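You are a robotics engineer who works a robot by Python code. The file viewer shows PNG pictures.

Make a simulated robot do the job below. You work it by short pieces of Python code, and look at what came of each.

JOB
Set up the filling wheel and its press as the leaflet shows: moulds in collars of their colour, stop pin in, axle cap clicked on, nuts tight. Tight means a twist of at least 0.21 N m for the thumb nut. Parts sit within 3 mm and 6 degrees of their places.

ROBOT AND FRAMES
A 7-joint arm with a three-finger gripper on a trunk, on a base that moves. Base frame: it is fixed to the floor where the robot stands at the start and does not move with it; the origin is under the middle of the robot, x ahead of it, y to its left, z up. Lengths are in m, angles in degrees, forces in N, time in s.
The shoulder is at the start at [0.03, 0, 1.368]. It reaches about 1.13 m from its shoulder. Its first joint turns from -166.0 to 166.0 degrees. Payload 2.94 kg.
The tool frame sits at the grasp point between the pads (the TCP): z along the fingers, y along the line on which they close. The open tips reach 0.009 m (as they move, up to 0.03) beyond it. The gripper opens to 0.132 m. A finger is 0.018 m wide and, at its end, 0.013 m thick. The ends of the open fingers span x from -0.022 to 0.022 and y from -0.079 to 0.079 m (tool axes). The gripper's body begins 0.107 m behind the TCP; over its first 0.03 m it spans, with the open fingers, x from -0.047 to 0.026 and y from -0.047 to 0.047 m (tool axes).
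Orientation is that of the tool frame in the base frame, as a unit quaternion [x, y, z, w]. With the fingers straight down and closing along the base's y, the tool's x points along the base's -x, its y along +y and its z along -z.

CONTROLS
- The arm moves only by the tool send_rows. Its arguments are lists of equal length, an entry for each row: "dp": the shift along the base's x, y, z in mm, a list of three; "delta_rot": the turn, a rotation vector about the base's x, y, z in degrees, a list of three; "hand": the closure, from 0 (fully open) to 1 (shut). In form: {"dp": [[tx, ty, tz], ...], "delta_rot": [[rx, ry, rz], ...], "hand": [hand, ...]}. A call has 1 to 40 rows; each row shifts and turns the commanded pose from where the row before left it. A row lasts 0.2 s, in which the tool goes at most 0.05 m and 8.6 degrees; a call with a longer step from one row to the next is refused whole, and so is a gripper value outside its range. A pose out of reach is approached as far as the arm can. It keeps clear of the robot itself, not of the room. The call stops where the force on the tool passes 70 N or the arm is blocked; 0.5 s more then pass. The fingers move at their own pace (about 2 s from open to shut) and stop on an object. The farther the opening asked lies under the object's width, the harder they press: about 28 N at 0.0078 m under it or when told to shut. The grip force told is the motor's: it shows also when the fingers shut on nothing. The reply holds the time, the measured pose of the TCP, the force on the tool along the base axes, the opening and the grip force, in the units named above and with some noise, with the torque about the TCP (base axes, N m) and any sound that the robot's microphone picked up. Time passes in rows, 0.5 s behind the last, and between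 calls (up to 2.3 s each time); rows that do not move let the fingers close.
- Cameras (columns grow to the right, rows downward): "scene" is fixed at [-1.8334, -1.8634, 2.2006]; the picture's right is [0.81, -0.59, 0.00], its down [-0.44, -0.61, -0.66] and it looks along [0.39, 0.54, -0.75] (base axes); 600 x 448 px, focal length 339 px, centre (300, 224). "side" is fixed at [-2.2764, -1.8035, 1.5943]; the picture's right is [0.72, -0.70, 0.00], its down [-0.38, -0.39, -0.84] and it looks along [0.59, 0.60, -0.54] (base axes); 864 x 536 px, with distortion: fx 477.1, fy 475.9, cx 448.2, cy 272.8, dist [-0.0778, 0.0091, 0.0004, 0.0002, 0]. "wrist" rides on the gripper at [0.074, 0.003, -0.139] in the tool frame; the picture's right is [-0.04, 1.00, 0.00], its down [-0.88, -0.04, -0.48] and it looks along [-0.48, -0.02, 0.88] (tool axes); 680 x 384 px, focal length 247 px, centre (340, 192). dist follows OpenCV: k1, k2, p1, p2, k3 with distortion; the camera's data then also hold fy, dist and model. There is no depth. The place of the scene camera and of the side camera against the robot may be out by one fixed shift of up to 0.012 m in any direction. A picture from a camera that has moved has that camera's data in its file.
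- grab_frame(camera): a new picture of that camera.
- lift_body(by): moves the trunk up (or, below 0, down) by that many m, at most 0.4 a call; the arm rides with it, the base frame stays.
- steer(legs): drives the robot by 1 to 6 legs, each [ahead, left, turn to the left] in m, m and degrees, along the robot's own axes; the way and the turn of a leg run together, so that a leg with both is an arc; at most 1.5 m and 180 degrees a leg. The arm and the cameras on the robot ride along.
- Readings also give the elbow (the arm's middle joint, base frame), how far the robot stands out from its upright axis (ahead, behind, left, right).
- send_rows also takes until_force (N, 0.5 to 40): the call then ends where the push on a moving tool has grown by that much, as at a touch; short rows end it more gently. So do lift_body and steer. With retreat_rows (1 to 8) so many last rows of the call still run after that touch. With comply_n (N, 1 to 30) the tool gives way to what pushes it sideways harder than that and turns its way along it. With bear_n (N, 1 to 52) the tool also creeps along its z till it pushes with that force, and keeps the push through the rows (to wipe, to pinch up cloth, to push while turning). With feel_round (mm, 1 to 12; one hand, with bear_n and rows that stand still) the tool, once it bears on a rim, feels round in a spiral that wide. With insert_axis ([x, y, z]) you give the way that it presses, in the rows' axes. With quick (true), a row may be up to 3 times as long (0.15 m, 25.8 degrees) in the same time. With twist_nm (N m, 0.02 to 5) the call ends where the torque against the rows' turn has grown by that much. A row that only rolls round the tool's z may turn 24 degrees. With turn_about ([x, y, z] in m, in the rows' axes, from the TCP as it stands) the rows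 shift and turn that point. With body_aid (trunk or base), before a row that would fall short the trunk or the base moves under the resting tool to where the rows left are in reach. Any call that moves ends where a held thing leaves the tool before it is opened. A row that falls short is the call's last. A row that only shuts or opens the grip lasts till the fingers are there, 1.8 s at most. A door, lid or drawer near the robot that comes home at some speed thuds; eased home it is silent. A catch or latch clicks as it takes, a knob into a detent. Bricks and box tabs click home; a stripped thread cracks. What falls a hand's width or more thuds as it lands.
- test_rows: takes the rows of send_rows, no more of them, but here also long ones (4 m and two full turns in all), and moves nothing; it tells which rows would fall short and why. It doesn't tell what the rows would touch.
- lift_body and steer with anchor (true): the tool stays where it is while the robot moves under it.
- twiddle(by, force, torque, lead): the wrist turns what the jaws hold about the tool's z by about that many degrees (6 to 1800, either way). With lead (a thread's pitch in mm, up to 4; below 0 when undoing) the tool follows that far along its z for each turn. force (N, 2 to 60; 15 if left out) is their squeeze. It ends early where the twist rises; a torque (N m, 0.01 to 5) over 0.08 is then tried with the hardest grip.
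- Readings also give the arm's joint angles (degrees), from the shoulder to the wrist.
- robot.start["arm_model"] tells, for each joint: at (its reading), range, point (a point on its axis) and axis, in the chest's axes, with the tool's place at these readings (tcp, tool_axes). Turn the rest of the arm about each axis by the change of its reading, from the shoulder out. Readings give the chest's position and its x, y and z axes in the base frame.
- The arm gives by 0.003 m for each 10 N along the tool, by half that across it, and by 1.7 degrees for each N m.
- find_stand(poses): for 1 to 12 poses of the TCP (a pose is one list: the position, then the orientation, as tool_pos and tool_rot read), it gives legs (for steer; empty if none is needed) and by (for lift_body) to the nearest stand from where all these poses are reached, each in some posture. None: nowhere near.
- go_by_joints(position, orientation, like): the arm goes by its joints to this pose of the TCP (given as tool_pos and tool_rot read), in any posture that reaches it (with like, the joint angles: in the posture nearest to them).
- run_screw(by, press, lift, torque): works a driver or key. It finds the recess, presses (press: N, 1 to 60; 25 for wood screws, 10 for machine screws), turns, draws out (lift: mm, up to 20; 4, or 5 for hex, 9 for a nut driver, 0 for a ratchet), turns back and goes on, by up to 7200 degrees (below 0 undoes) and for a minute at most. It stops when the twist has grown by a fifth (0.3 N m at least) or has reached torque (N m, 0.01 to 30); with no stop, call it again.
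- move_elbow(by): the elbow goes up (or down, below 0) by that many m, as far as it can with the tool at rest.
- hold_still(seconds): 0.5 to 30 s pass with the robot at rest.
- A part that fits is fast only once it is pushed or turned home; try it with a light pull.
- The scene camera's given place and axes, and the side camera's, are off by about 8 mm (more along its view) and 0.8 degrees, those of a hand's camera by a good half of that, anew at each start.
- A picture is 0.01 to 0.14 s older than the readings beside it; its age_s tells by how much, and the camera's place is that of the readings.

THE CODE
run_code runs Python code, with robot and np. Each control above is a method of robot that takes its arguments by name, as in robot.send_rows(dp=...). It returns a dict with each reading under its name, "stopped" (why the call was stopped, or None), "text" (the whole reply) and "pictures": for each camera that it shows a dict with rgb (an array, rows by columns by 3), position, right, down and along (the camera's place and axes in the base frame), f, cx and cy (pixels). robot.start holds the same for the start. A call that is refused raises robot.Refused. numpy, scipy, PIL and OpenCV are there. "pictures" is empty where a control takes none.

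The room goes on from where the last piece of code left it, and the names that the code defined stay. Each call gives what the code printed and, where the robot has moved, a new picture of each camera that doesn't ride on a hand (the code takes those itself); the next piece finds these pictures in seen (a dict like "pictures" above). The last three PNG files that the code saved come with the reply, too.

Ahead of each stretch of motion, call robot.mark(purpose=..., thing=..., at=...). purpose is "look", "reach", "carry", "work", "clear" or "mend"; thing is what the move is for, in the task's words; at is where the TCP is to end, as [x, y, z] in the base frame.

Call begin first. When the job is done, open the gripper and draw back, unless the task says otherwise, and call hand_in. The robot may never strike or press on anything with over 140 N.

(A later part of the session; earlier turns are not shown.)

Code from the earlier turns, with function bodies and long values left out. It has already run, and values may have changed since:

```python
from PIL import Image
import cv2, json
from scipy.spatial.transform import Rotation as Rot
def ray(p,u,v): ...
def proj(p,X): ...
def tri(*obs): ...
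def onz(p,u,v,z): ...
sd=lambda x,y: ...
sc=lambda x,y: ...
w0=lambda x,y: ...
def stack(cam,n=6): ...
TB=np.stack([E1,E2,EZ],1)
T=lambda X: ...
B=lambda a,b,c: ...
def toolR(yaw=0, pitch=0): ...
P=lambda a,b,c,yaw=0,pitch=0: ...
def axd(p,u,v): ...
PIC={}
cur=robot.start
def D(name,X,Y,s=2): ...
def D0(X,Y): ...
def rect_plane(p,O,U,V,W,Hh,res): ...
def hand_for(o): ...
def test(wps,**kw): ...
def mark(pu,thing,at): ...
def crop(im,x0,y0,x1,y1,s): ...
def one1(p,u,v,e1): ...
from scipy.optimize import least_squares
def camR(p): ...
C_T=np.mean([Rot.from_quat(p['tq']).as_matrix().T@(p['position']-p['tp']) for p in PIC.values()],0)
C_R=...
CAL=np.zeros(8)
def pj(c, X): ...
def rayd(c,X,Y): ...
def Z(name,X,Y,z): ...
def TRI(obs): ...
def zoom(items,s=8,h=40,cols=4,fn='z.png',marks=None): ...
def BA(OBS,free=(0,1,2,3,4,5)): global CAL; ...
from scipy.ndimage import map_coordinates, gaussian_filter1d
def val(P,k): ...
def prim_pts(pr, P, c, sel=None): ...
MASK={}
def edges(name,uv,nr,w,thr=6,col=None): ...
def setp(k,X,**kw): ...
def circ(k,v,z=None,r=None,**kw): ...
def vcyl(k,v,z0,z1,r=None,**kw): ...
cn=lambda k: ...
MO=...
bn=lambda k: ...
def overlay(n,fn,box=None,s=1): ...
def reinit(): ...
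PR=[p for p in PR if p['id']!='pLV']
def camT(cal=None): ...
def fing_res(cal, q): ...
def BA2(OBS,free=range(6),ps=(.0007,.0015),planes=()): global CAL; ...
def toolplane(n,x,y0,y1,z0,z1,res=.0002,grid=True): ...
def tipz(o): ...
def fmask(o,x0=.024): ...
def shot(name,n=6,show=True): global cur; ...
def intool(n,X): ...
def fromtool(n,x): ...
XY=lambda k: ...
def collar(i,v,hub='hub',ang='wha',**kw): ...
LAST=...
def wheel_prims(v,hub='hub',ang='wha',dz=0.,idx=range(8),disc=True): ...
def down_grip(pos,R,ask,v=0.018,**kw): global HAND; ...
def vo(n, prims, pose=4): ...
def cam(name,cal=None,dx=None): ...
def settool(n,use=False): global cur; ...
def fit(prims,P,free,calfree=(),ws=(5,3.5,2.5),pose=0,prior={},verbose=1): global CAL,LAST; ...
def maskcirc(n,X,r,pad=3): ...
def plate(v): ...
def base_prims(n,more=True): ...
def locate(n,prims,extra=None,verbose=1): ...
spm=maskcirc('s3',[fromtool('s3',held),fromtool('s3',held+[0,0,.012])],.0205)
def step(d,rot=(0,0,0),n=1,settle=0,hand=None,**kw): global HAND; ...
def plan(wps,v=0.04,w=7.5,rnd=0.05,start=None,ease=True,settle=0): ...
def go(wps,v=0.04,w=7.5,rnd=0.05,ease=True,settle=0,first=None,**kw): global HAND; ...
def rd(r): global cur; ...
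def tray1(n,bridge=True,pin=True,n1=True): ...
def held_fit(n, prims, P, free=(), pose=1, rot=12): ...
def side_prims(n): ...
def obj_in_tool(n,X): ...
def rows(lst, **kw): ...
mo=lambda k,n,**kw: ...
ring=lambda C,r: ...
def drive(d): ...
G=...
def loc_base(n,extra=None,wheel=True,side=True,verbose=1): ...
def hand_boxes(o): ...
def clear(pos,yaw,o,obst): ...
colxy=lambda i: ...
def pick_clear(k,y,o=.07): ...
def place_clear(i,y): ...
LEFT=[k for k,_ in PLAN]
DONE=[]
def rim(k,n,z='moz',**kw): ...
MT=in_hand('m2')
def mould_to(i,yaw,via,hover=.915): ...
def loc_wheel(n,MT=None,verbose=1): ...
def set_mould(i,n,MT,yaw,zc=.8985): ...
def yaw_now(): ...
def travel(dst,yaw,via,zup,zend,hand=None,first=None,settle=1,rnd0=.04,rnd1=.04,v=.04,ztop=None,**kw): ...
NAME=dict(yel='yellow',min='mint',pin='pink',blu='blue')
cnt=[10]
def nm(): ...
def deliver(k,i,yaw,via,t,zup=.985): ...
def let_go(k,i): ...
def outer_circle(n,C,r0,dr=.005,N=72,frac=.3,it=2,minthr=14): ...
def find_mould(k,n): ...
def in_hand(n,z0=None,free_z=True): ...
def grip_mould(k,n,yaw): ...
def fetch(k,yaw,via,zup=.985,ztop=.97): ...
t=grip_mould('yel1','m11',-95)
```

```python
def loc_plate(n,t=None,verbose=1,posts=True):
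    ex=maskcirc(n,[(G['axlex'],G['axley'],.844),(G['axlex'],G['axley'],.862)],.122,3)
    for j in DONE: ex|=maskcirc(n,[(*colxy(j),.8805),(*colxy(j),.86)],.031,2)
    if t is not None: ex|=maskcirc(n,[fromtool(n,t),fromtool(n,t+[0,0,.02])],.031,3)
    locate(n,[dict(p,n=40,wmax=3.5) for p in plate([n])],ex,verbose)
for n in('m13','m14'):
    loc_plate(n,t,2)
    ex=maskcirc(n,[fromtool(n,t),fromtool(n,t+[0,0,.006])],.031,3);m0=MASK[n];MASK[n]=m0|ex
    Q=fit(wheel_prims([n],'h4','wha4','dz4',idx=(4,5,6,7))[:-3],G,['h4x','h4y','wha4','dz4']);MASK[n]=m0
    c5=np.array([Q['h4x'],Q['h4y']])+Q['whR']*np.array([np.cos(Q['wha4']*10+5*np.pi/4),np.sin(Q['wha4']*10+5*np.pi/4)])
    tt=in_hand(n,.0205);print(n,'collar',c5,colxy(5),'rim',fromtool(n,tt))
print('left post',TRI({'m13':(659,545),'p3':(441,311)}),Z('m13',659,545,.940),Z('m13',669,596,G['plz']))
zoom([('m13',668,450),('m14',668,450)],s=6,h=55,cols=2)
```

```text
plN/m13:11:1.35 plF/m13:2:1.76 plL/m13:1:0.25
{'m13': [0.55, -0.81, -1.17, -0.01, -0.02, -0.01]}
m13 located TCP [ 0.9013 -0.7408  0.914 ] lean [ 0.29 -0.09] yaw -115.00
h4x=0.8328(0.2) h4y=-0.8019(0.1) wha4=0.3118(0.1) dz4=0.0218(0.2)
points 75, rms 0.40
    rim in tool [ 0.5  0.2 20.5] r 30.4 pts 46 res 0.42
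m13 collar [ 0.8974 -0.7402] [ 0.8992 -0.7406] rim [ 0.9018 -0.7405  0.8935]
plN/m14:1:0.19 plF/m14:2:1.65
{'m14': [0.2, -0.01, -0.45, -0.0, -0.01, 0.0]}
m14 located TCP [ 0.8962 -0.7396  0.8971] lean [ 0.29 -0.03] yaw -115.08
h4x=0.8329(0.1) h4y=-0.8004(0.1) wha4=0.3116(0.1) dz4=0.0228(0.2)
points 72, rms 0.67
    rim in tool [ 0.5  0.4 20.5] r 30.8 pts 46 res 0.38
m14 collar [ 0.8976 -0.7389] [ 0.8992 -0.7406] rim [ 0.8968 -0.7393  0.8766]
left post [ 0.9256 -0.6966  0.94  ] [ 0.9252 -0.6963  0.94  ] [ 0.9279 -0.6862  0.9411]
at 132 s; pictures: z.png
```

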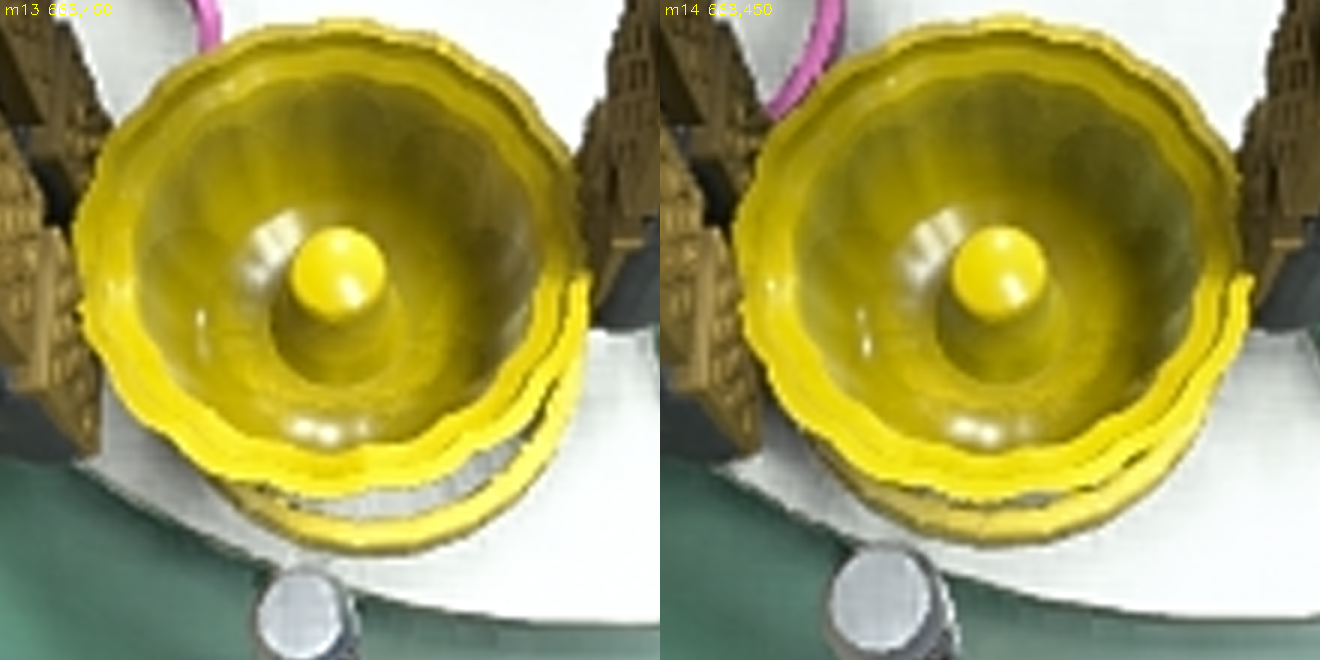

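```python
G['pgx'],G['pgy'],G['pgz']=G['plx'],G['ply'],G['plz'];G['plz']=.8314
for n in('m13','m14'):
    loc_plate(n,t,2)
    ex=maskcirc(n,[fromtool(n,t),fromtool(n,t+[0,0,.006])],.031,3);m0=MASK[n];MASK[n]=m0|ex
    Q=fit(wheel_prims([n],'h4','wha4','dz4',idx=(4,5,6,7))[:-3],G,['h4x','h4y','wha4','dz4']);MASK[n]=m0
    c5=np.array([Q['h4x'],Q['h4y']])+Q['whR']*np.array([np.cos(Q['wha4']*10+5*np.pi/4),np.sin(Q['wha4']*10+5*np.pi/4)])
    tt=in_hand(n,.0205);print(n,'collar',c5,colxy(5),'rim',fromtool(n,tt))
print('left post',TRI({'m13':(659,545),'p3':(441,311)}),Z('m13',659,545,.940),Z('m13',669,596,G['plz']))
loc_plate('m13',t,0);overlay('m13','o.png',(400,100,1160,768),2)
```

```text
plR/m13:3:0.76 plL/m13:40:0.15
{'m13': [-0.03, -0.89, -1.15, 0.01, -0.02, -0.02]}
m13 located TCP [ 0.9007 -0.7409  0.914 ] lean [ 0.29 -0.08] yaw -115.01
h4x=0.8365(0.2) h4y=-0.8016(0.1) wha4=0.3113(0.1) dz4=0.0268(0.2)
points 53, rms 0.98
    rim in tool [ 0.5  0.2 20.5] r 30.4 pts 46 res 0.41
m13 collar [ 0.9014 -0.7403] [ 0.8992 -0.7406] rim [ 0.9012 -0.7406  0.8935]
plF/m14:18:0.24 plL/m14:39:0.18
{'m14': [-1.28, 0.91, -0.4, 0.02, 0.02, 0.05]}
m14 located TCP [ 0.8947 -0.7387  0.8972] lean [ 0.26 -0.  ] yaw -115.04
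h4x=0.8349(0.2) h4y=-0.8012(0.1) wha4=0.3112(0.2) dz4=0.0237(0.2)
points 53, rms 1.39
    rim in tool [ 0.6  0.3 20.5] r 30.8 pts 46 res 0.35
m14 collar [ 0.8999 -0.7399] [ 0.8992 -0.7406] rim [ 0.8953 -0.7383  0.8767]
left post [ 0.9251 -0.6967  0.9404] [ 0.9246 -0.6963  0.94  ] [ 0.9257 -0.6965  0.8314]
m13 located TCP [ 0.9031 -0.7409  0.9135] lean [ 0.33 -0.1 ] yaw -115.01
at 132 s; pictures: o.png
```

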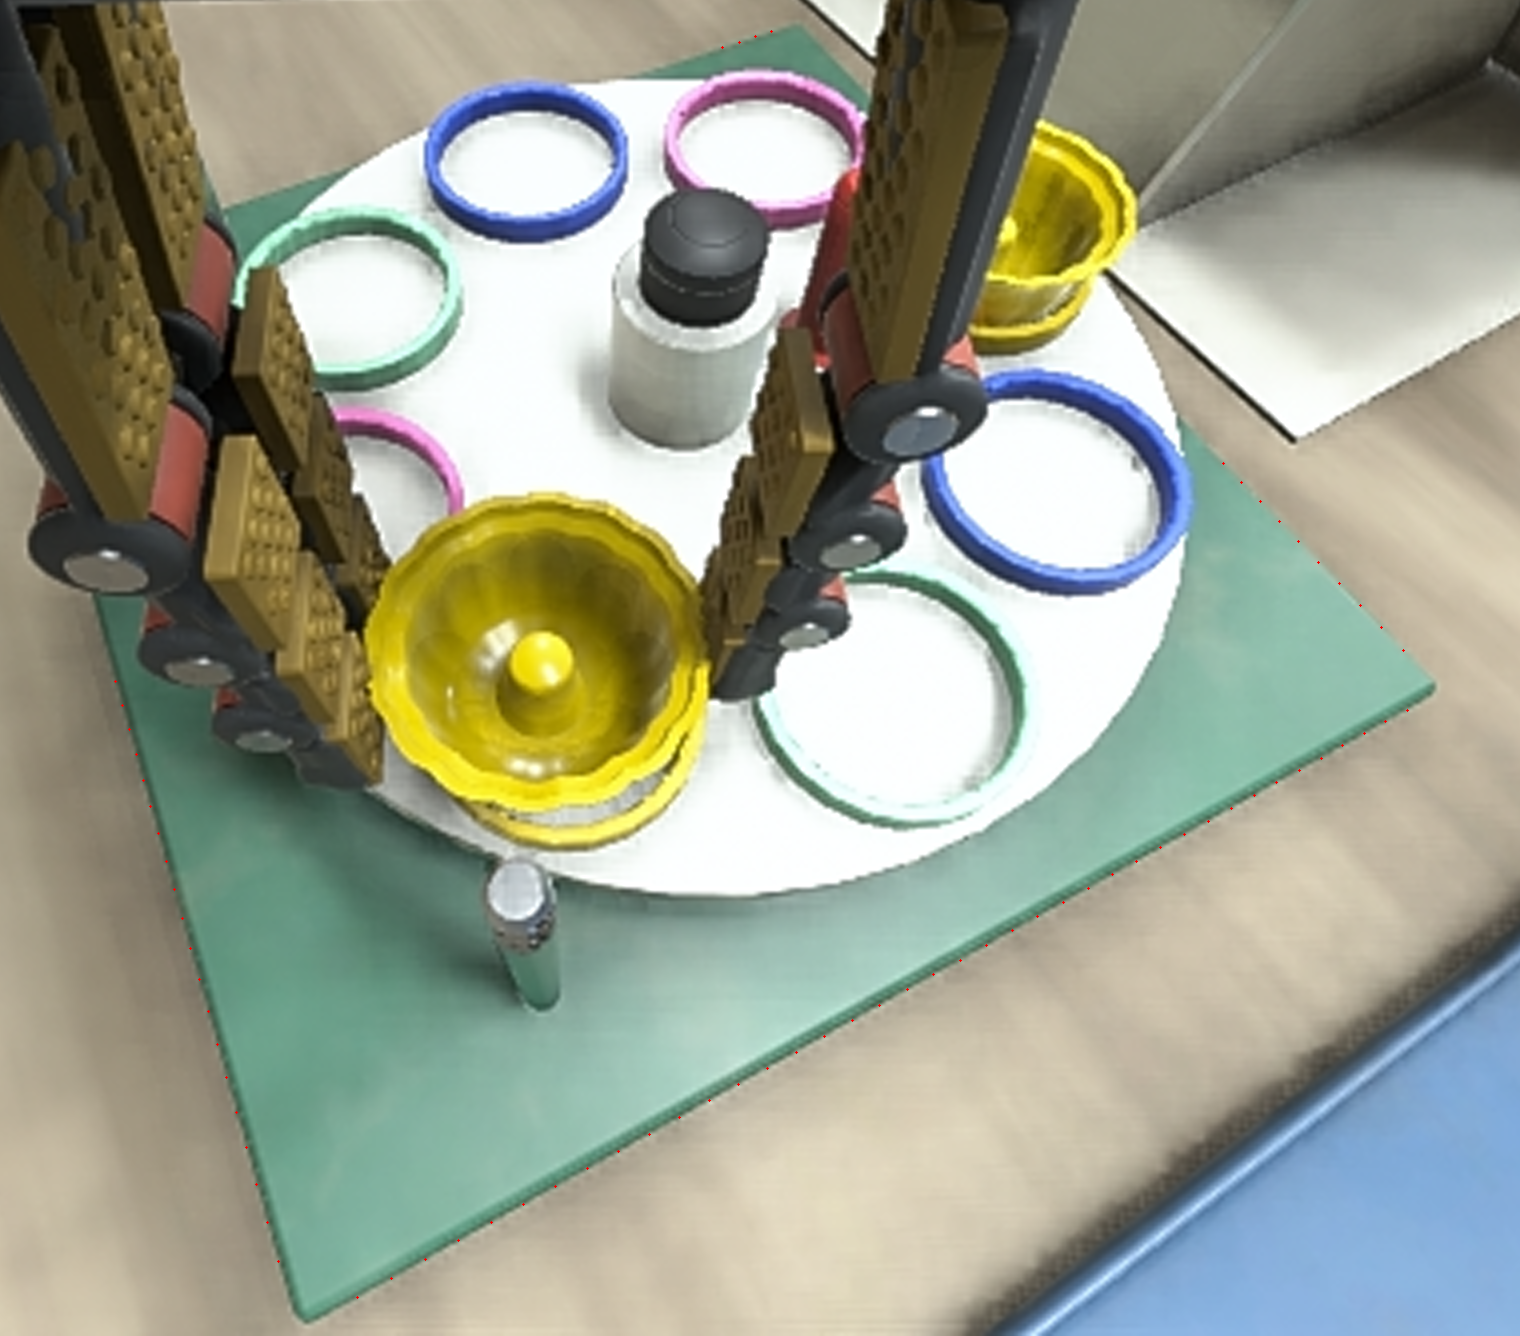

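```python
raw=[n for n in PIC if '@' not in n and n not in('s4b',)]
CT=np.array([(camR(PIC[n])@C_R.T).T@(PIC[n]['position']-PIC[n]['tp']) for n in raw]);print(len(raw),CT.mean(0),CT.std(0),C_T)
old={n:cam(n) for n in PIC};tot=C_T+CAL[:3];C_T=np.array([.074,.003,-.139])*.5+CT.mean(0)*.5;CAL[:3]=tot-C_T;print(C_T,CAL)
for n in PIC:
    dx=PIC[n].get('dx',np.zeros(6)).copy();dx[:3]+=old[n][0]-cam(n)[0];PIC[n]['dx']=dx
def coarse(n,prims,P=None,rng=(4,4,2),stepmm=(.5,.5,1)):
    P=G if P is None else P;p=PIC[n]
    if 'gx' not in p:
        f=cv2.GaussianBlur(cv2.resize(p['rgb'][::-1,::-1].astype(np.float32),None,fx=2,fy=2,interpolation=cv2.INTER_CUBIC),(0,0),1.0);p['gx']=cv2.Sobel(f,-1,1,0)/8;p['gy']=cv2.Sobel(f,-1,0,1)/8
    c=cam(n);X=[];Tn=[]
    for pr in prims:
        a,b,_=prim_pts(pr,P,c);X.append(a);Tn.append(b)
    X=np.concatenate(X);Tn=np.concatenate(Tn);uv=pj(c,X);t=pj(c,X+1e-4*Tn)-uv;t/=np.linalg.norm(t,axis=1,keepdims=True);nr=np.stack([-t[:,1],t[:,0]],1)
    ok=(uv[:,0]>15)&(uv[:,0]<1345)&(uv[:,1]>15)&(uv[:,1]<753)&((X-c[0])@c[1][:,2]>.02);ok[ok]&=MASK[n][uv[ok,1].astype(int),uv[ok,0].astype(int)]==0;X=X[ok];nr=nr[ok]
    g=np.stack(np.meshgrid(*[np.arange(-r,r+.01,s) for r,s in zip(rng,stepmm)],indexing='ij'),-1).reshape(-1,3)/1000
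    U=np.clip(pj(c,X[None]-g[:,None]).astype(int),0,[1359,767]);S=np.linalg.norm(p['gx'][U[...,1],U[...,0]]*nr[None,:,0,None]+p['gy'][U[...,1],U[...,0]]*nr[None,:,1,None],axis=-1)
    S=np.sqrt(S).mean(1)*(1-.01*((g/np.array([.002,.002,.001]))**2).sum(1));return g[S.argmax()]
def locate(n,prims,extra=None,verbose=1,reset=True,use=True):
    m0=MASK[n]
    if extra is not None: MASK[n]=m0|extra
    if reset: PIC[n]['dx']=np.zeros(6);PIC[n]['dx'][:3]=coarse(n,prims)
    fit(prims,G,[],pose=1.5,ws=(3,2.5,2.5),verbose=verbose);MASK[n]=m0;settool(n,use)
def plate_in(n):
    o=cam(n)[0];keep=dict(plN=o[0]>.72,plF=o[0]<.975,plR=o[1]>-.935,plL=o[1]<-.67);return [dict(p,n=36) for p in plate([n]) if keep[p['id']]]
def wheelmask(n,dz=None,done=()):
    ex=maskcirc(n,[(G['axlex'],G['axley'],.844),(G['axlex'],G['axley'],.862)],.122,3) if dz is None else maskcirc(n,[fromtool(n,(0,0,.034)),fromtool(n,(0,0,.051))],.122,4)
    for j in done: ex|=maskcirc(n,[(*colxy(j),.8805),(*colxy(j),.86)],.031,2)
    return ex
G['pLx'],G['pLy']=.9262,-.6962
def fixed_prims(n,sl=True):
    v=[n];pr=plate_in(n)+[vcyl('pR',v,.84,.93,n=14),vcyl('pL',v,.84,.93,r='pRr',n=14)]
    if sl: pr+=side_prims(n)+[vcyl('spr',v,.83,.895)]
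    return pr
M0={n:MASK[n].copy() for n in PIC};allp=[]
for n in('s3','s4','s6'):
    MASK[n]=M0[n]|spm;allp+=fixed_prims(n)+[circ('sock',[n],side='far',lim=-.2,n=24)]
for n in('w4','w6'): MASK[n]=M0[n]|wheelmask(n,1)
for n in('q3','c3','c4','m1','m2','m3','m11'): MASK[n]=M0[n]|wheelmask(n)
for n in('m13','m14'): MASK[n]=M0[n]|wheelmask(n,done=[0])|maskcirc(n,[fromtool(n,t),fromtool(n,t+[0,0,.02])],.031,3)
MASK['m3']|=maskcirc('m3',[fromtool('m3',t),fromtool('m3',t+[0,0,.02])],.031,3)
for n in('w4','w6','q3','c3','c4','m1','m2','m3','m11','m13','m14'):
    pr=fixed_prims(n);d=coarse(n,pr,rng=(3,3,2));PIC[n]['dx'][:3]+=d;print(n,d*1000,end=' ');allp+=pr
allp+=[vcyl('pL',['p3'],.84,.87,r='pRr')]+[vcyl('slA',['q1'],.83,.87,r='slr'),vcyl('spr',['q1'],.83,.9)]+tray1('q1',pin=False,n1=False)+tray1('w1',n1=False,pin=False)
PRs=[p for p in PR if p['id'] not in MO]
FR=[k+a for k in['cNL','cNR','cFL','cFR','sock','axle','pR','pL','slA','slB','spr','pin','bh','bh2','bh1'] for a in'xy']+['b1x','b2x','b3x','b4x','plz','sockz','slz','sprz','brz','pRr','slr']
G0=dict(G)
G=fit(PRs+allp,G,FR,calfree=range(6),pose=1.2,ws=(3,2.5))
for n in M0: MASK[n]=M0[n]
print({k:round((G[k]-G0[k])*1000,1) for k in FR})
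```

```text
38 [ 0.0745  0.0036 -0.1399] [0.0009 0.0011 0.0008] [ 0.0741  0.0044 -0.1397]
[ 0.0742  0.0033 -0.1394] [-0.0034 -0.0045  0.0036 -0.0007  0.0046  0.0017  0.      0.    ]
w4 [0. 0. 0.] w6 [0. 0. 0.] q3 [ 0.  0. -1.] c3 [0. 0. 0.] c4 [0. 0. 0.] m1 [ 2. -1.  1.] m2 [ 2.5 -0.5 -1. ] m3 [ 1.  -0.5 -1. ] m11 [ 3.   1.5 -1. ] m13 [-0.5  0.   0. ] m14 [ 3.  -2.5  2. ] cNLx=0.7110(0.2) cNLy=-0.6564(0.2) cNRx=0.7021(0.2) cNRy=-0.9362(0.2) cFLx=0.9895(0.2) cFLy=-0.6655(0.2) cFRx=0.9802(0.3) cFRy=-0.9452(0.3) sockx=0.7922(0.2) socky=-0.7989(0.2) axlex=0.8333(0.2) axley=-0.8002(0.2) pRx=0.9196(0.3) pRy=-0.9120(0.2) pLx=0.9261(0.2) pLy=-0.6949(0.2) slAx=0.9159(0.2) slAy=-0.4752(0.2) slBx=0.9178(0.2) slBy=-0.5451(0.2) sprx=0.9133(0.2) spry=-0.3853(0.2) pinx=0.6758(0.3) piny=-0.1799(0.4) bhx=0.8019(0.4) bhy=-0.0460(0.3) bh2x=0.8050(0.3) bh2y=-0.1537(0.3) bh1x=0.7992(0.4) bh1y=0.0619(0.5) b1x=0.7779(0.3) b2x=0.8335(0.4) b3x=0.8262(0.5) b4x=0.7698(0.5) plz=0.8341(0.6) sockz=0.8410(0.6) slz=0.9006(0.6) sprz=0.9061(0.7) brz=0.8504(0.7) pRr=0.0039(0.0) slr=0.0098(0.0)
points 2301, rms 0.28
cost 393.42589263804865 cal [-0.0026 -0.0046  0.0019 -0.0008  0.0054  0.0006  0.      0.    ] sd [0.0002 0.0001 0.0006 0.0004 0.0004 0.0004] fing [ 1.0294 -0.0616  0.0797  0.3104]
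{'c3': [-0.03, 0.8, 0.86, 0.05, -0.02, -0.02], 'c4': [0.62, 0.22, 0.31, -0.01, -0.0, -0.03], 'm1': [0.51, -1.32, 0.37, -0.03, -0.02, 0.0], 'm11': [0.38, 0.46, -0.32, 0.02, 0.0, 0.02], 'm13': [-0.06, 0.02, -1.18, -0.0, -0.0, -0.02], 'm14': [0.21, -0.43, -0.57, -0.01, -0.01, 0.03], 'm2': [0.68, -0.61, -0.89, 0.01, 0.01, 0.0], 'm3': [0.42, 0.65, -0.37, 0.01, -0.01, -0.01], 'p3': [0.11, -0.2, 0.65, 0.03, -0.03, 0.05], 'p4': [-0.52, 0.18, -0.19, -0.04, 0.02, 0.03], 'p5': [-0.5, 0.08, -0.24, 0.02, 0.02, -0.02], 'q1': [0.09, 0.68, -0.27, 0.01, 0.0, 0.03], 'q3': [-1.12, -0.26, 0.09, -0.02, -0.0, 0.01], 's3': [-0.69, -0.74, 0.84, 0.04, 0.01, -0.09], 's4': [-0.53, 0.8, 0.86, -0.01, 0.0, 0.04], 's6': [0.12, 0.58, 0.52, -0.03, 0.02, 0.03], 'w1': [0.23, -0.08, 0.04, 0.0, -0.0, -0.01], 'w4': [-0.34, -0.26, -0.2, -0.01, -0.0, 0.01], 'w6': [0.42, -0.58, -0.3, -0.02, 0.0, -0.02]}
{'cNLx': np.float64(-1.2), 'cNLy': np.float64(0.8), 'cNRx': np.float64(-0.7), 'cNRy': np.float64(0.9), 'cFLx': np.float64(-1.4), 'cFLy': np.float64(1.2), 'cFRx': np.float64(-1.2), 'cFRy': np.float64(1.3), 'sockx': np.float64(-1.2), 'socky': np.float64(0.9), 'axlex': np.float64(-1.3), 'axley': np.float64(1.1), 'pRx': np.float64(-1.1), 'pRy': np.float64(1.0), 'pLx': np.float64(-0.1), 'pLy': np.float64(1.3), 'slAx': np.float64(-2.0), 'slAy': np.float64(0.4), 'slBx': np.float64(-1.7), 'slBy': np.float64(0.7), 'sprx': np.float64(-1.7), 'spry': np.float64(0.6), 'pinx': np.float64(-2.2), 'piny': np.float64(1.0), 'bhx': np.float64(-2.1), 'bhy': np.float64(-0.4), 'bh2x': np.float64(-2.0), 'bh2y': np.float64(-0.1), 'bh1x': np.float64(-2.3), 'bh1y': np.float64(-0.4), 'b1x': np.float64(-1.9), 'b2x': np.float64(-1.9), 'b3x': np.float64(-2.4), 'b4x': np.float64(-2.2), 'plz': np.float64(2.7), 'sockz': np.float64(2.8), 'slz': np.float64(3.1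), 'sprz': np.float64(2.3), 'brz': np.float64(3.0), 'pRr': np.float64(0.1), 'slr': np.float64(-0.0)}
at 132 s; pictures: none, as the robot has not moved
```

```python
for k in list(MO)+['bu','pg','h4']: G[k+'x']-=.0013;G[k+'y']+=.0009
for k in('n1','n2'): G[k+'x']-=.0021;G[k+'y']-=.0003
for k in('hubz','coz','whz','redz','moz','trz','n1z','buz','pgz'): G[k]+=.0027
for n in PIC:
    if 'dx' in PIC[n]: settool(n)
ZD=G['whz']+G['dz4'];ZR=ZD+.026
def wheelmask(n,dz=None,done=()):
    ex=maskcirc(n,[(G['axlex'],G['axley'],.846),(G['axlex'],G['axley'],.865)],.122,3)
    for j in done: ex|=maskcirc(n,[(*colxy(j),ZR),(*colxy(j),.863)],.031,2)
    return ex
def inner_mask(n,MT=None):
    ex=np.zeros((768,1360),np.uint8)
    if MT is not None: ex|=maskcirc(n,[fromtool(n,MT),fromtool(n,MT+[0,0,.004])],.0305,3)|maskcirc(n,[fromtool(n,MT+[0,0,.024])],.022,2)
    for j in DONE: ex|=maskcirc(n,[(*colxy(j),ZR)],.031,2)|maskcirc(n,[(*colxy(j),ZR),(*colxy(j),ZD+.012)],.025,1)
    return ex|maskcirc(n,[(*XY('sock'),.86),(*XY('sock'),.907)],.008,2)|maskcirc(n,[(*XY('axle'),.857),(*XY('axle'),.908)],.018,2)
def wheel_pr(n,idx=range(8),disc=True):
    W=wheel_prims([n],'h4','wha4','dz4',idx=idx);return [p for p in W[:-3] if not(int(p['id'][2]) in DONE and p['r']=='cori')]+(W[-1:] if disc else [])
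def loc_wheel(n,MT=None,verbose=1,i=None,use=True):
    idx=range(8) if i is None else [(i+j)%8 for j in(-2,-1,0,1,2)]
    locate(n,wheel_pr(n,idx),inner_mask(n,MT),verbose,use=use)
# the wheel's rest pose in the new map
m0=MASK['m13'];MASK['m13']=m0|inner_mask('m13',t)
G=fit(wheel_pr('m13'),G,['h4x','h4y','wha4','dz4'],ws=(4,3,2.5));MASK['m13']=m0;ZD=G['whz']+G['dz4'];ZR=ZD+.026
for n in('m13','m14'):
    loc_wheel(n,t,i=5);tt=in_hand(n,.018);print(n,'rim vs collar',(fromtool(n,tt)[:2]-colxy(5))*1000)
n='m14';loc_wheel(n,t,0,i=5);LAST[n].append(pj(cam(n),ring(fromtool(n,tt),.0298)));overlay(n,'o.png',(480,250,1000,600),3)
```

```text
h4x=0.8336(0.1) h4y=-0.8008(0.0) wha4=0.3119(0.1) dz4=0.0214(0.1)
points 215, rms 0.50
points 157, rms 0.50
{'m13': [0.06, -0.01, -1.06, 0.01, 0.01, -0.01]}
m13 located TCP [ 0.9017 -0.7406  0.9143] lean [ 0.26 -0.07] yaw -114.99
    rim in tool [ 1.4  0.3 18. ] r 30.1 pts 46 res 0.34
m13 rim vs collar [ 4.4986 -0.3511]
points 138, rms 0.85
{'m14': [-0.37, -0.9, -0.73, 0.08, -0.03, 0.01]}
m14 located TCP [ 0.8965 -0.741   0.897 ] lean [0.31 0.06] yaw -115.07
    rim in tool [ 1.8  0.3 18. ] r 30.6 pts 46 res 0.35
m14 rim vs collar [-0.4403 -0.3384]
m14 located TCP [ 0.8965 -0.741   0.897 ] lean [0.31 0.06] yaw -115.07
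at 132 s; pictures: o.png
```

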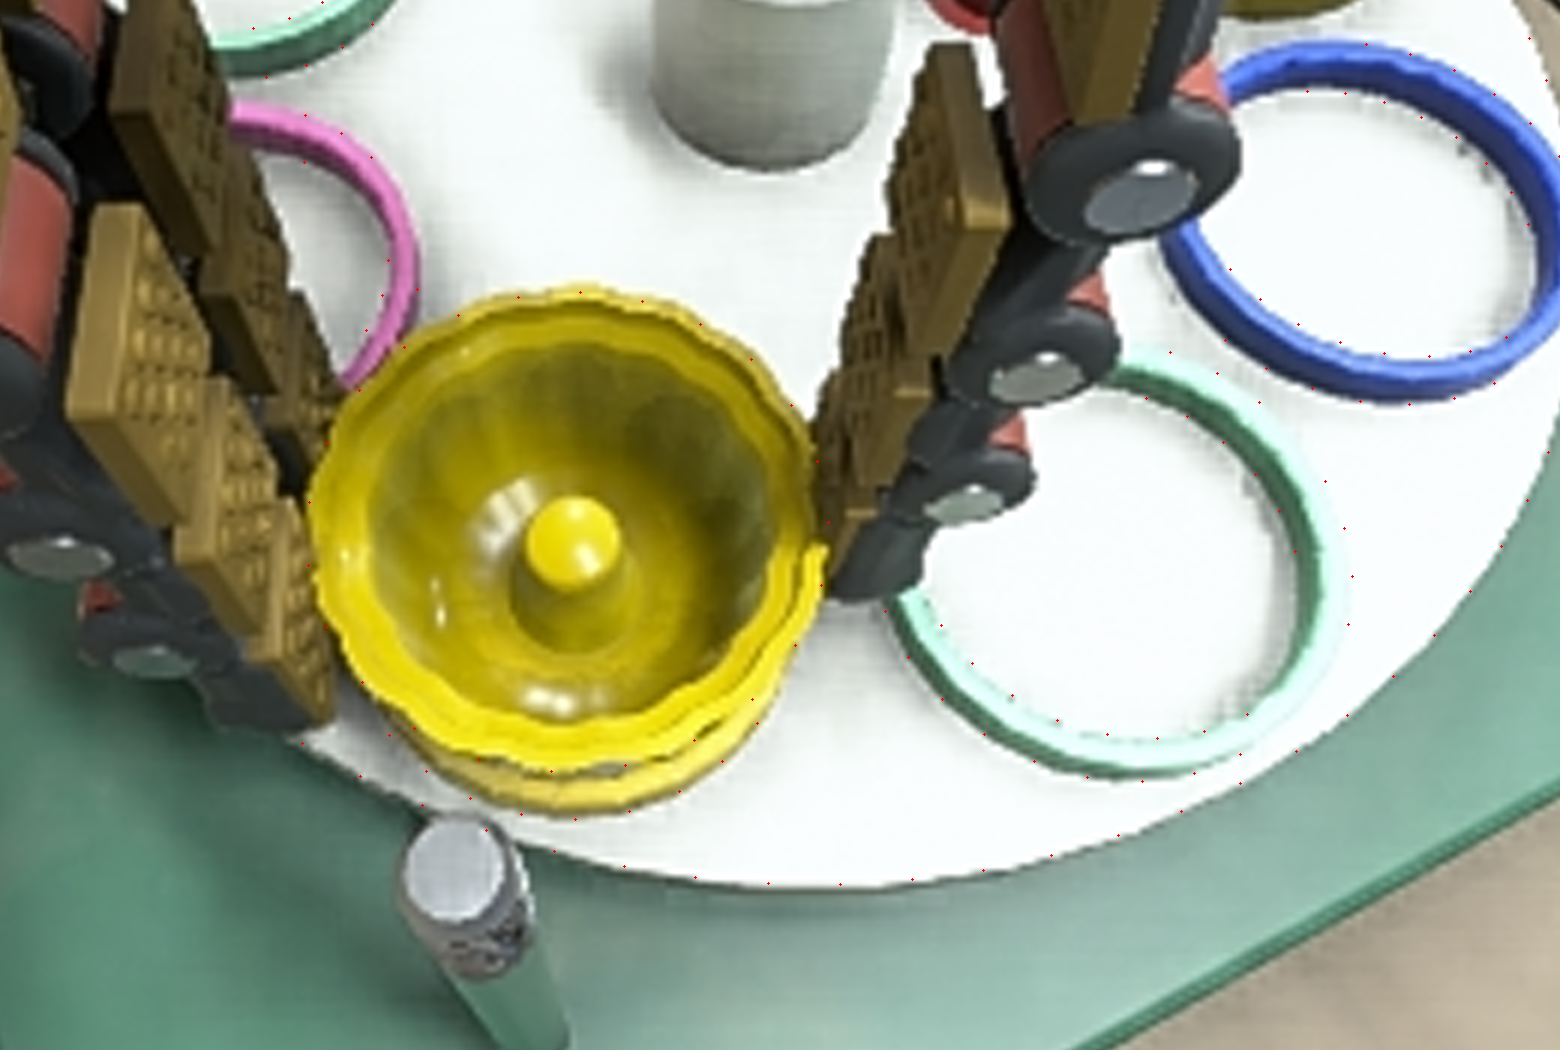

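```python
def set_mould(i,n,MT,yaw,zc=.8975):
    loc_wheel(n,MT,i=i);t=in_hand(n,MT[2]);X=fromtool(n,t+[0,0,.01]);d=(colxy(i)-X[:2])*1000;h=(PIC[n]['TP'][2]-zc)*1000;print('    correction',d.round(1),'drop',h.round(1))
    assert np.abs(d).max()<6
    return rows([((d[0],d[1],-5),1),((0,0,-(h-5+2.5)),4)],until_force=2.5)
def deliver(k,i,yaw,via,t,zup=.985):
    th=NAME[k[:3]]+' mould';mark('carry',th,(*colxy(i),0.898))
    travel(colxy(i),yaw,via,zup,.915,settle=2)
    n=nm();shot(n);r=set_mould(i,n,t,yaw)
    n=nm();shot(n,show=False);loc_wheel(n,t,i=i);tt=in_hand(n,t[2]);e=(fromtool(n,tt)[:2]-colxy(i))*1000;print('    rim vs collar',e.round(1))
    LAST[n].append(pj(cam(n),ring(fromtool(n,tt),.0298)));overlay(n,'o.png',(430,230,930,620),2)
    return e
let_go('yel1',5)
t=fetch('mint1',-95,[],zup=.985,ztop=.975)
if t is not None: e=deliver('mint1',3,-75,[],t,zup=.99)
```

```text
t=133.2 TCP [ 0.8973 -0.7413  0.8955] F [ 0.2 -0.1  1.4] M [-0.    0.01  0.02] open 0.0679 grip 0.1 stop None
t=136.2 TCP [ 0.8254 -0.5286  0.8968] F [ 1.1  0.1 -0.5] M [0.01 0.02 0.01] open 0.0703 grip 0.1 stop None
   rows 15 off target [ 1.3  0.2 -0.2] j [29.1, 31.9, 35.5, 78.3, 0.1, 34.0, 89.1]
m15 TCP [ 0.8239 -0.5276  0.8969] lean [0.05 0.03] yaw -95.33 vs reading [-1.1  1.5  0.1]
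    mint1 [ 0.823  -0.5306] moved [-1.1 -1.8] r 29.8 pts 72 res 0.21 in tool [-3.  -0.7 44.1]
t=138.2 TCP [ 0.8231 -0.5299  0.8693] F [ 0.1 -0.   0.3] M [ 0.03  0.   -0.02] open 0.056 grip 4.2 stop None
m16 TCP [ 0.8234 -0.531   0.8701] lean [-0.2   0.03] yaw -94.76 vs reading [-0.2 -1.2  0.8]
    rim in tool [-0.8  0.1 18.3] r 30.1 pts 45 res 0.22
t=142.1 TCP [ 0.8935 -0.8656  0.9134] F [-0.1 -0.2 -0.3] M [ 0.03  0.02 -0.01] open 0.056 grip 3.8 stop None
   rows 19 off target [-1.8 -0.3 -1.6] j [53.6, 57.3, 18.9, 47.8, 0.0, 55.3, 44.4]
m17 TCP [ 0.8932 -0.8659  0.914 ] lean [ 0.34 -0.33] yaw -74.88 vs reading [-0.4 -0.1  0.6]
points 170, rms 0.54
{'m17': [1.38, 0.06, -1.11, 0.02, -0.03, -0.16]}
m17 located TCP [ 0.8944 -0.8659  0.9129] lean [ 0.37 -0.31] yaw -75.04
    rim in tool [-0.7  0.1 18.3] r 30.3 pts 45 res 0.27
    correction [0.3 1.4] drop 15.4
t=143.9 TCP [ 0.895  -0.8655  0.8973] F [0.3 0.1 1. ] M [-0.01  0.02 -0.01] open 0.056 grip 3.4 stop stopped in row 5: the force on the tool changed by as much as was asked; the commanded pose now lies on the row's line, as far along as the tool got
m18 TCP [ 0.8951 -0.8647  0.8978] lean [ 0.35 -0.2 ] yaw -75.02 vs reading [0.4 0.7 0.5]
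points 152, rms 0.78
{'m18': [0.43, -0.45, -0.22, -0.04, -0.11, -0.06]}
m18 located TCP [ 0.8958 -0.8653  0.8977] lean [ 0.46 -0.24] yaw -75.08
    rim in tool [-0.1  0.  18.3] r 30.8 pts 45 res 0.41
    rim vs collar [ 0.7 -0.1]
at 144 s; pictures: scene, side, m17.png, o.png
```

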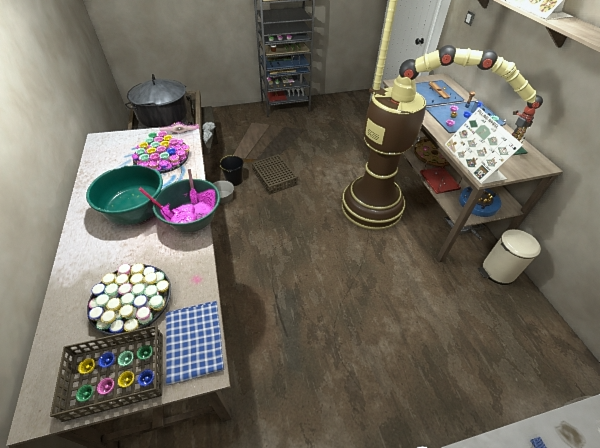

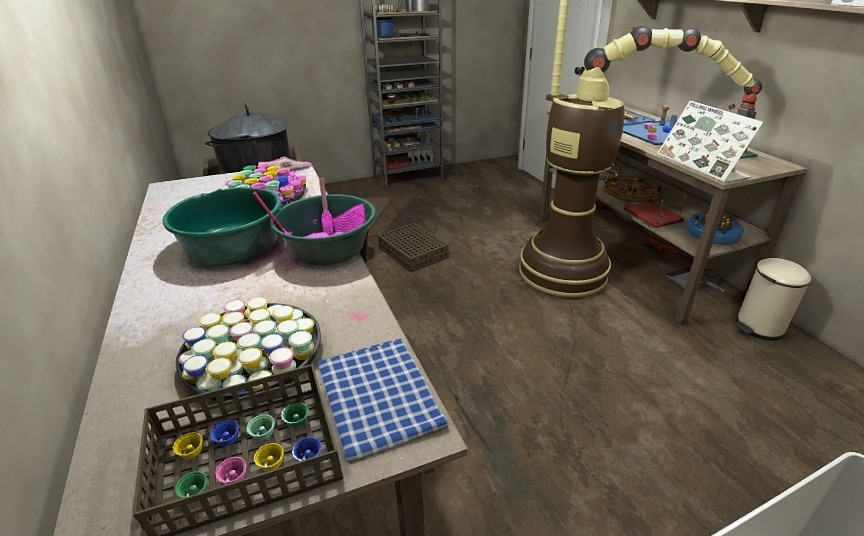

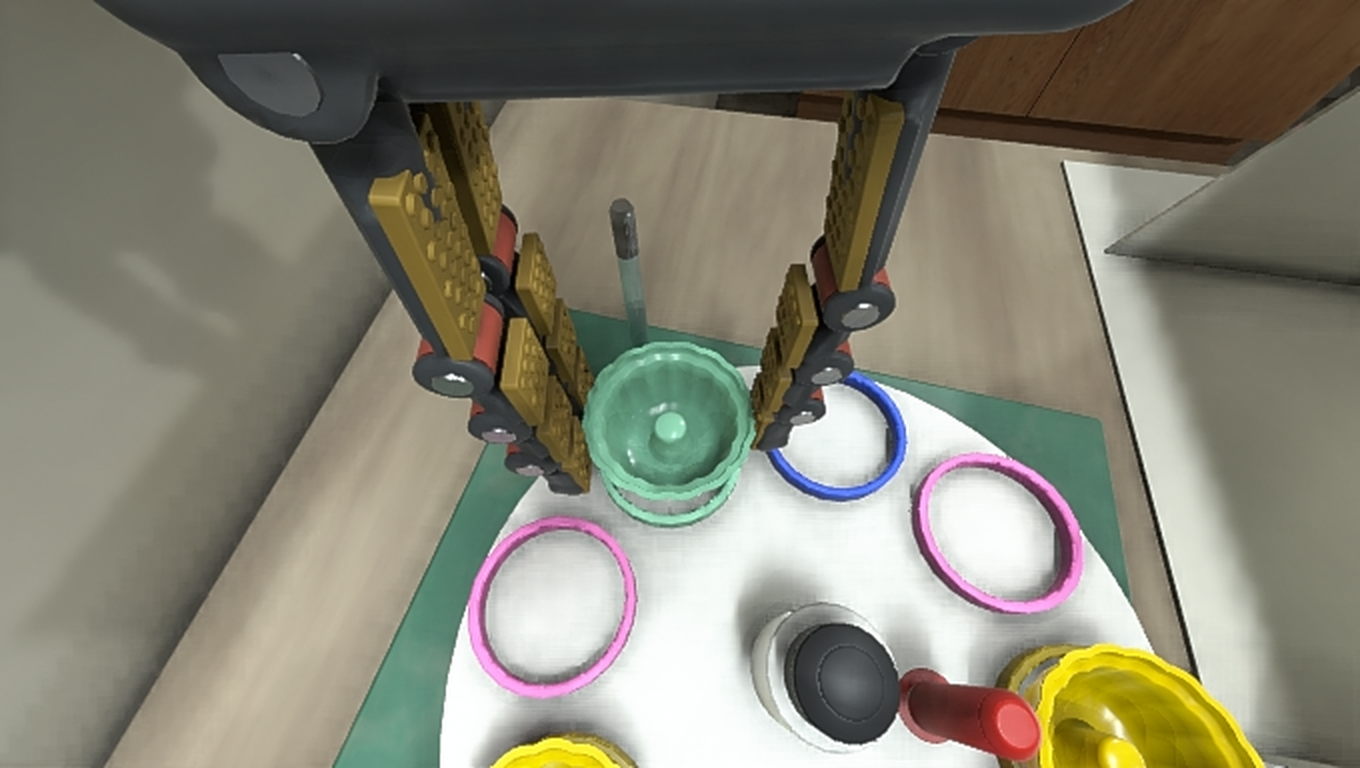

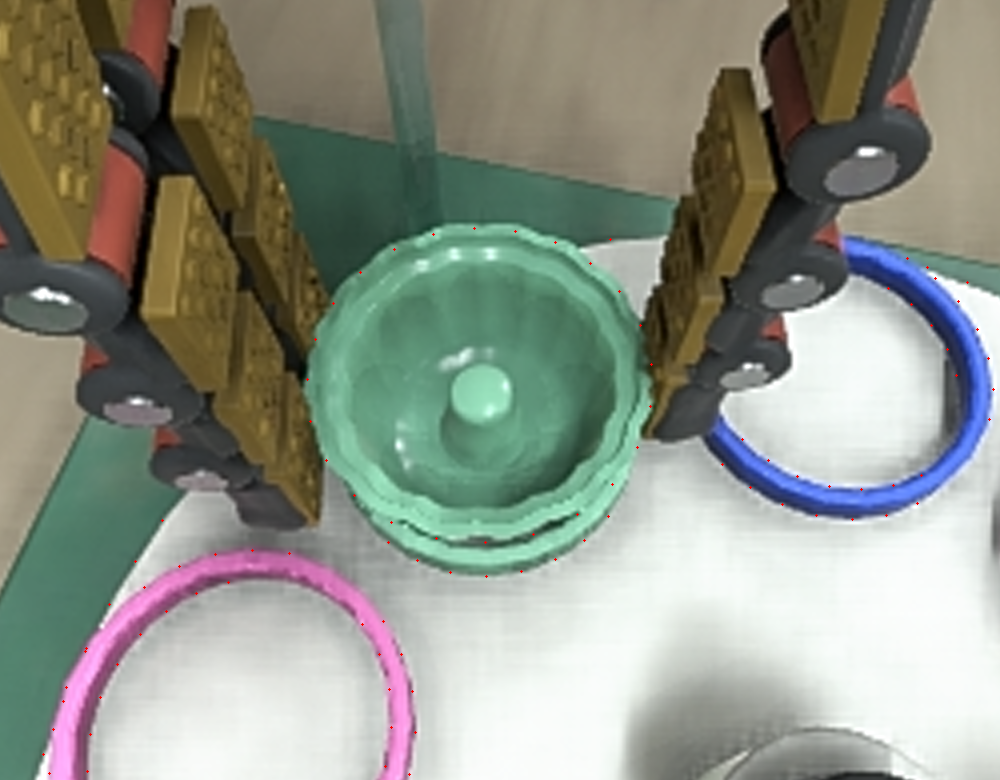

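```python
def grip_mould(k,n,yaw):
    p,ok=find_mould(k,n)
    if not ok: Image.fromarray(PIC[n]['rgb'][::-1,::-1]).resize((1360,768)).save('bad.png');return None
    down_grip((*p,0.8685),toolR(yaw),0.0525,v=.016)
    n=nm();shot(n,show=False);t=in_hand(n)
    return t if .054<cur['opening']<.061 and cur['grip_force']>3 and np.abs(t[:2]).max()<.004 else None
let_go('mint1',3)
t=fetch('pink1',-85,[],zup=.99,ztop=.97)
if t is not None: e=deliver('pink1',1,-92,[(0.765,-0.67,.99)],t,zup=.98)
```

```text
t=144.6 TCP [ 0.8954 -0.8651  0.8964] F [ 0.1 -0.   0.3] M [ 0.01 -0.02 -0.03] open 0.0675 grip 0.0 stop None
t=148.8 TCP [ 0.635  -0.517   0.8976] F [ 0.1 -1.1 -0.9] M [ 0.03 -0.02 -0.01] open 0.0698 grip 0.0 stop None
   rows 20 off target [0.5 1.1 0.6] j [30.5, 11.3, 47.2, 103.9, 0.5, 17.3, 77.0]
m19 TCP [ 0.6348 -0.5171  0.8982] lean [0.13 0.09] yaw -84.87 vs reading [-0.3 -0.   0.6]
    pink1 [ 0.6351 -0.5194] moved [ 0.6 -1.4] r 29.8 pts 72 res 0.20 in tool [-2.4  0.  45.3]
t=151.7 TCP [ 0.6351 -0.5202  0.8688] F [-0.2 -0.1  0.8] M [-0.02 -0.06  0.02] open 0.0559 grip 8.1 stop None
m20 TCP [ 0.6343 -0.5188  0.8697] lean [0.13 0.11] yaw -84.83 vs reading [-0.2  1.6  0.9]
    rim in tool [-0.3  0.1 17.9] r 29.9 pts 45 res 0.26
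t=155.7 TCP [ 0.77   -0.8634  0.9146] F [0.  0.1 0.2] M [-0.01  0.01 -0.02] open 0.0559 grip 7.8 stop None
   rows 20 off target [ 1.  -0.9 -0.4] j [58.8, 39.7, 29.6, 67.8, -0.2, 42.5, 56.4]
m21 TCP [ 0.7689 -0.864   0.9151] lean [-0.02 -0.14] yaw -91.98 vs reading [-1.3 -0.1  0.5]
points 53, rms 0.58
{'m21': [0.75, -0.28, -0.77, 0.01, -0.02, -0.04]}
m21 located TCP [ 0.7696 -0.8642  0.9144] lean [ 0.   -0.13] yaw -92.02
    rim in tool [ 0.5  0.2 17.9] r 30.7 pts 46 res 0.48
    correction [-0.8  1.3] drop 16.9
t=157.3 TCP [ 0.7682 -0.8626  0.8992] F [ 0.  -0.6  0.6] M [-0.06  0.01  0.01] open 0.0559 grip 7.7 stop stopped in row 5: the force on the tool changed by as much as was asked; the commanded pose now lies on the row's line, as far along as the tool got
m22 TCP [ 0.7684 -0.8618  0.8984] lean [ 0.   -0.27] yaw -92.04 vs reading [ 0.5  0.7 -0.8]
points 41, rms 0.73
{'m22': [-0.52, -0.85, 0.25, -0.03, 0.02, -0.06]}
m22 located TCP [ 0.7677 -0.8627  0.8987] lean [-0.02 -0.3 ] yaw -92.10
    rim in tool [ 0.5  0.2 17.9] r 30.5 pts 46 res 0.37
    rim vs collar [-1.1  0.2]
at 157 s; pictures: scene, side, m21.png, o.png
```

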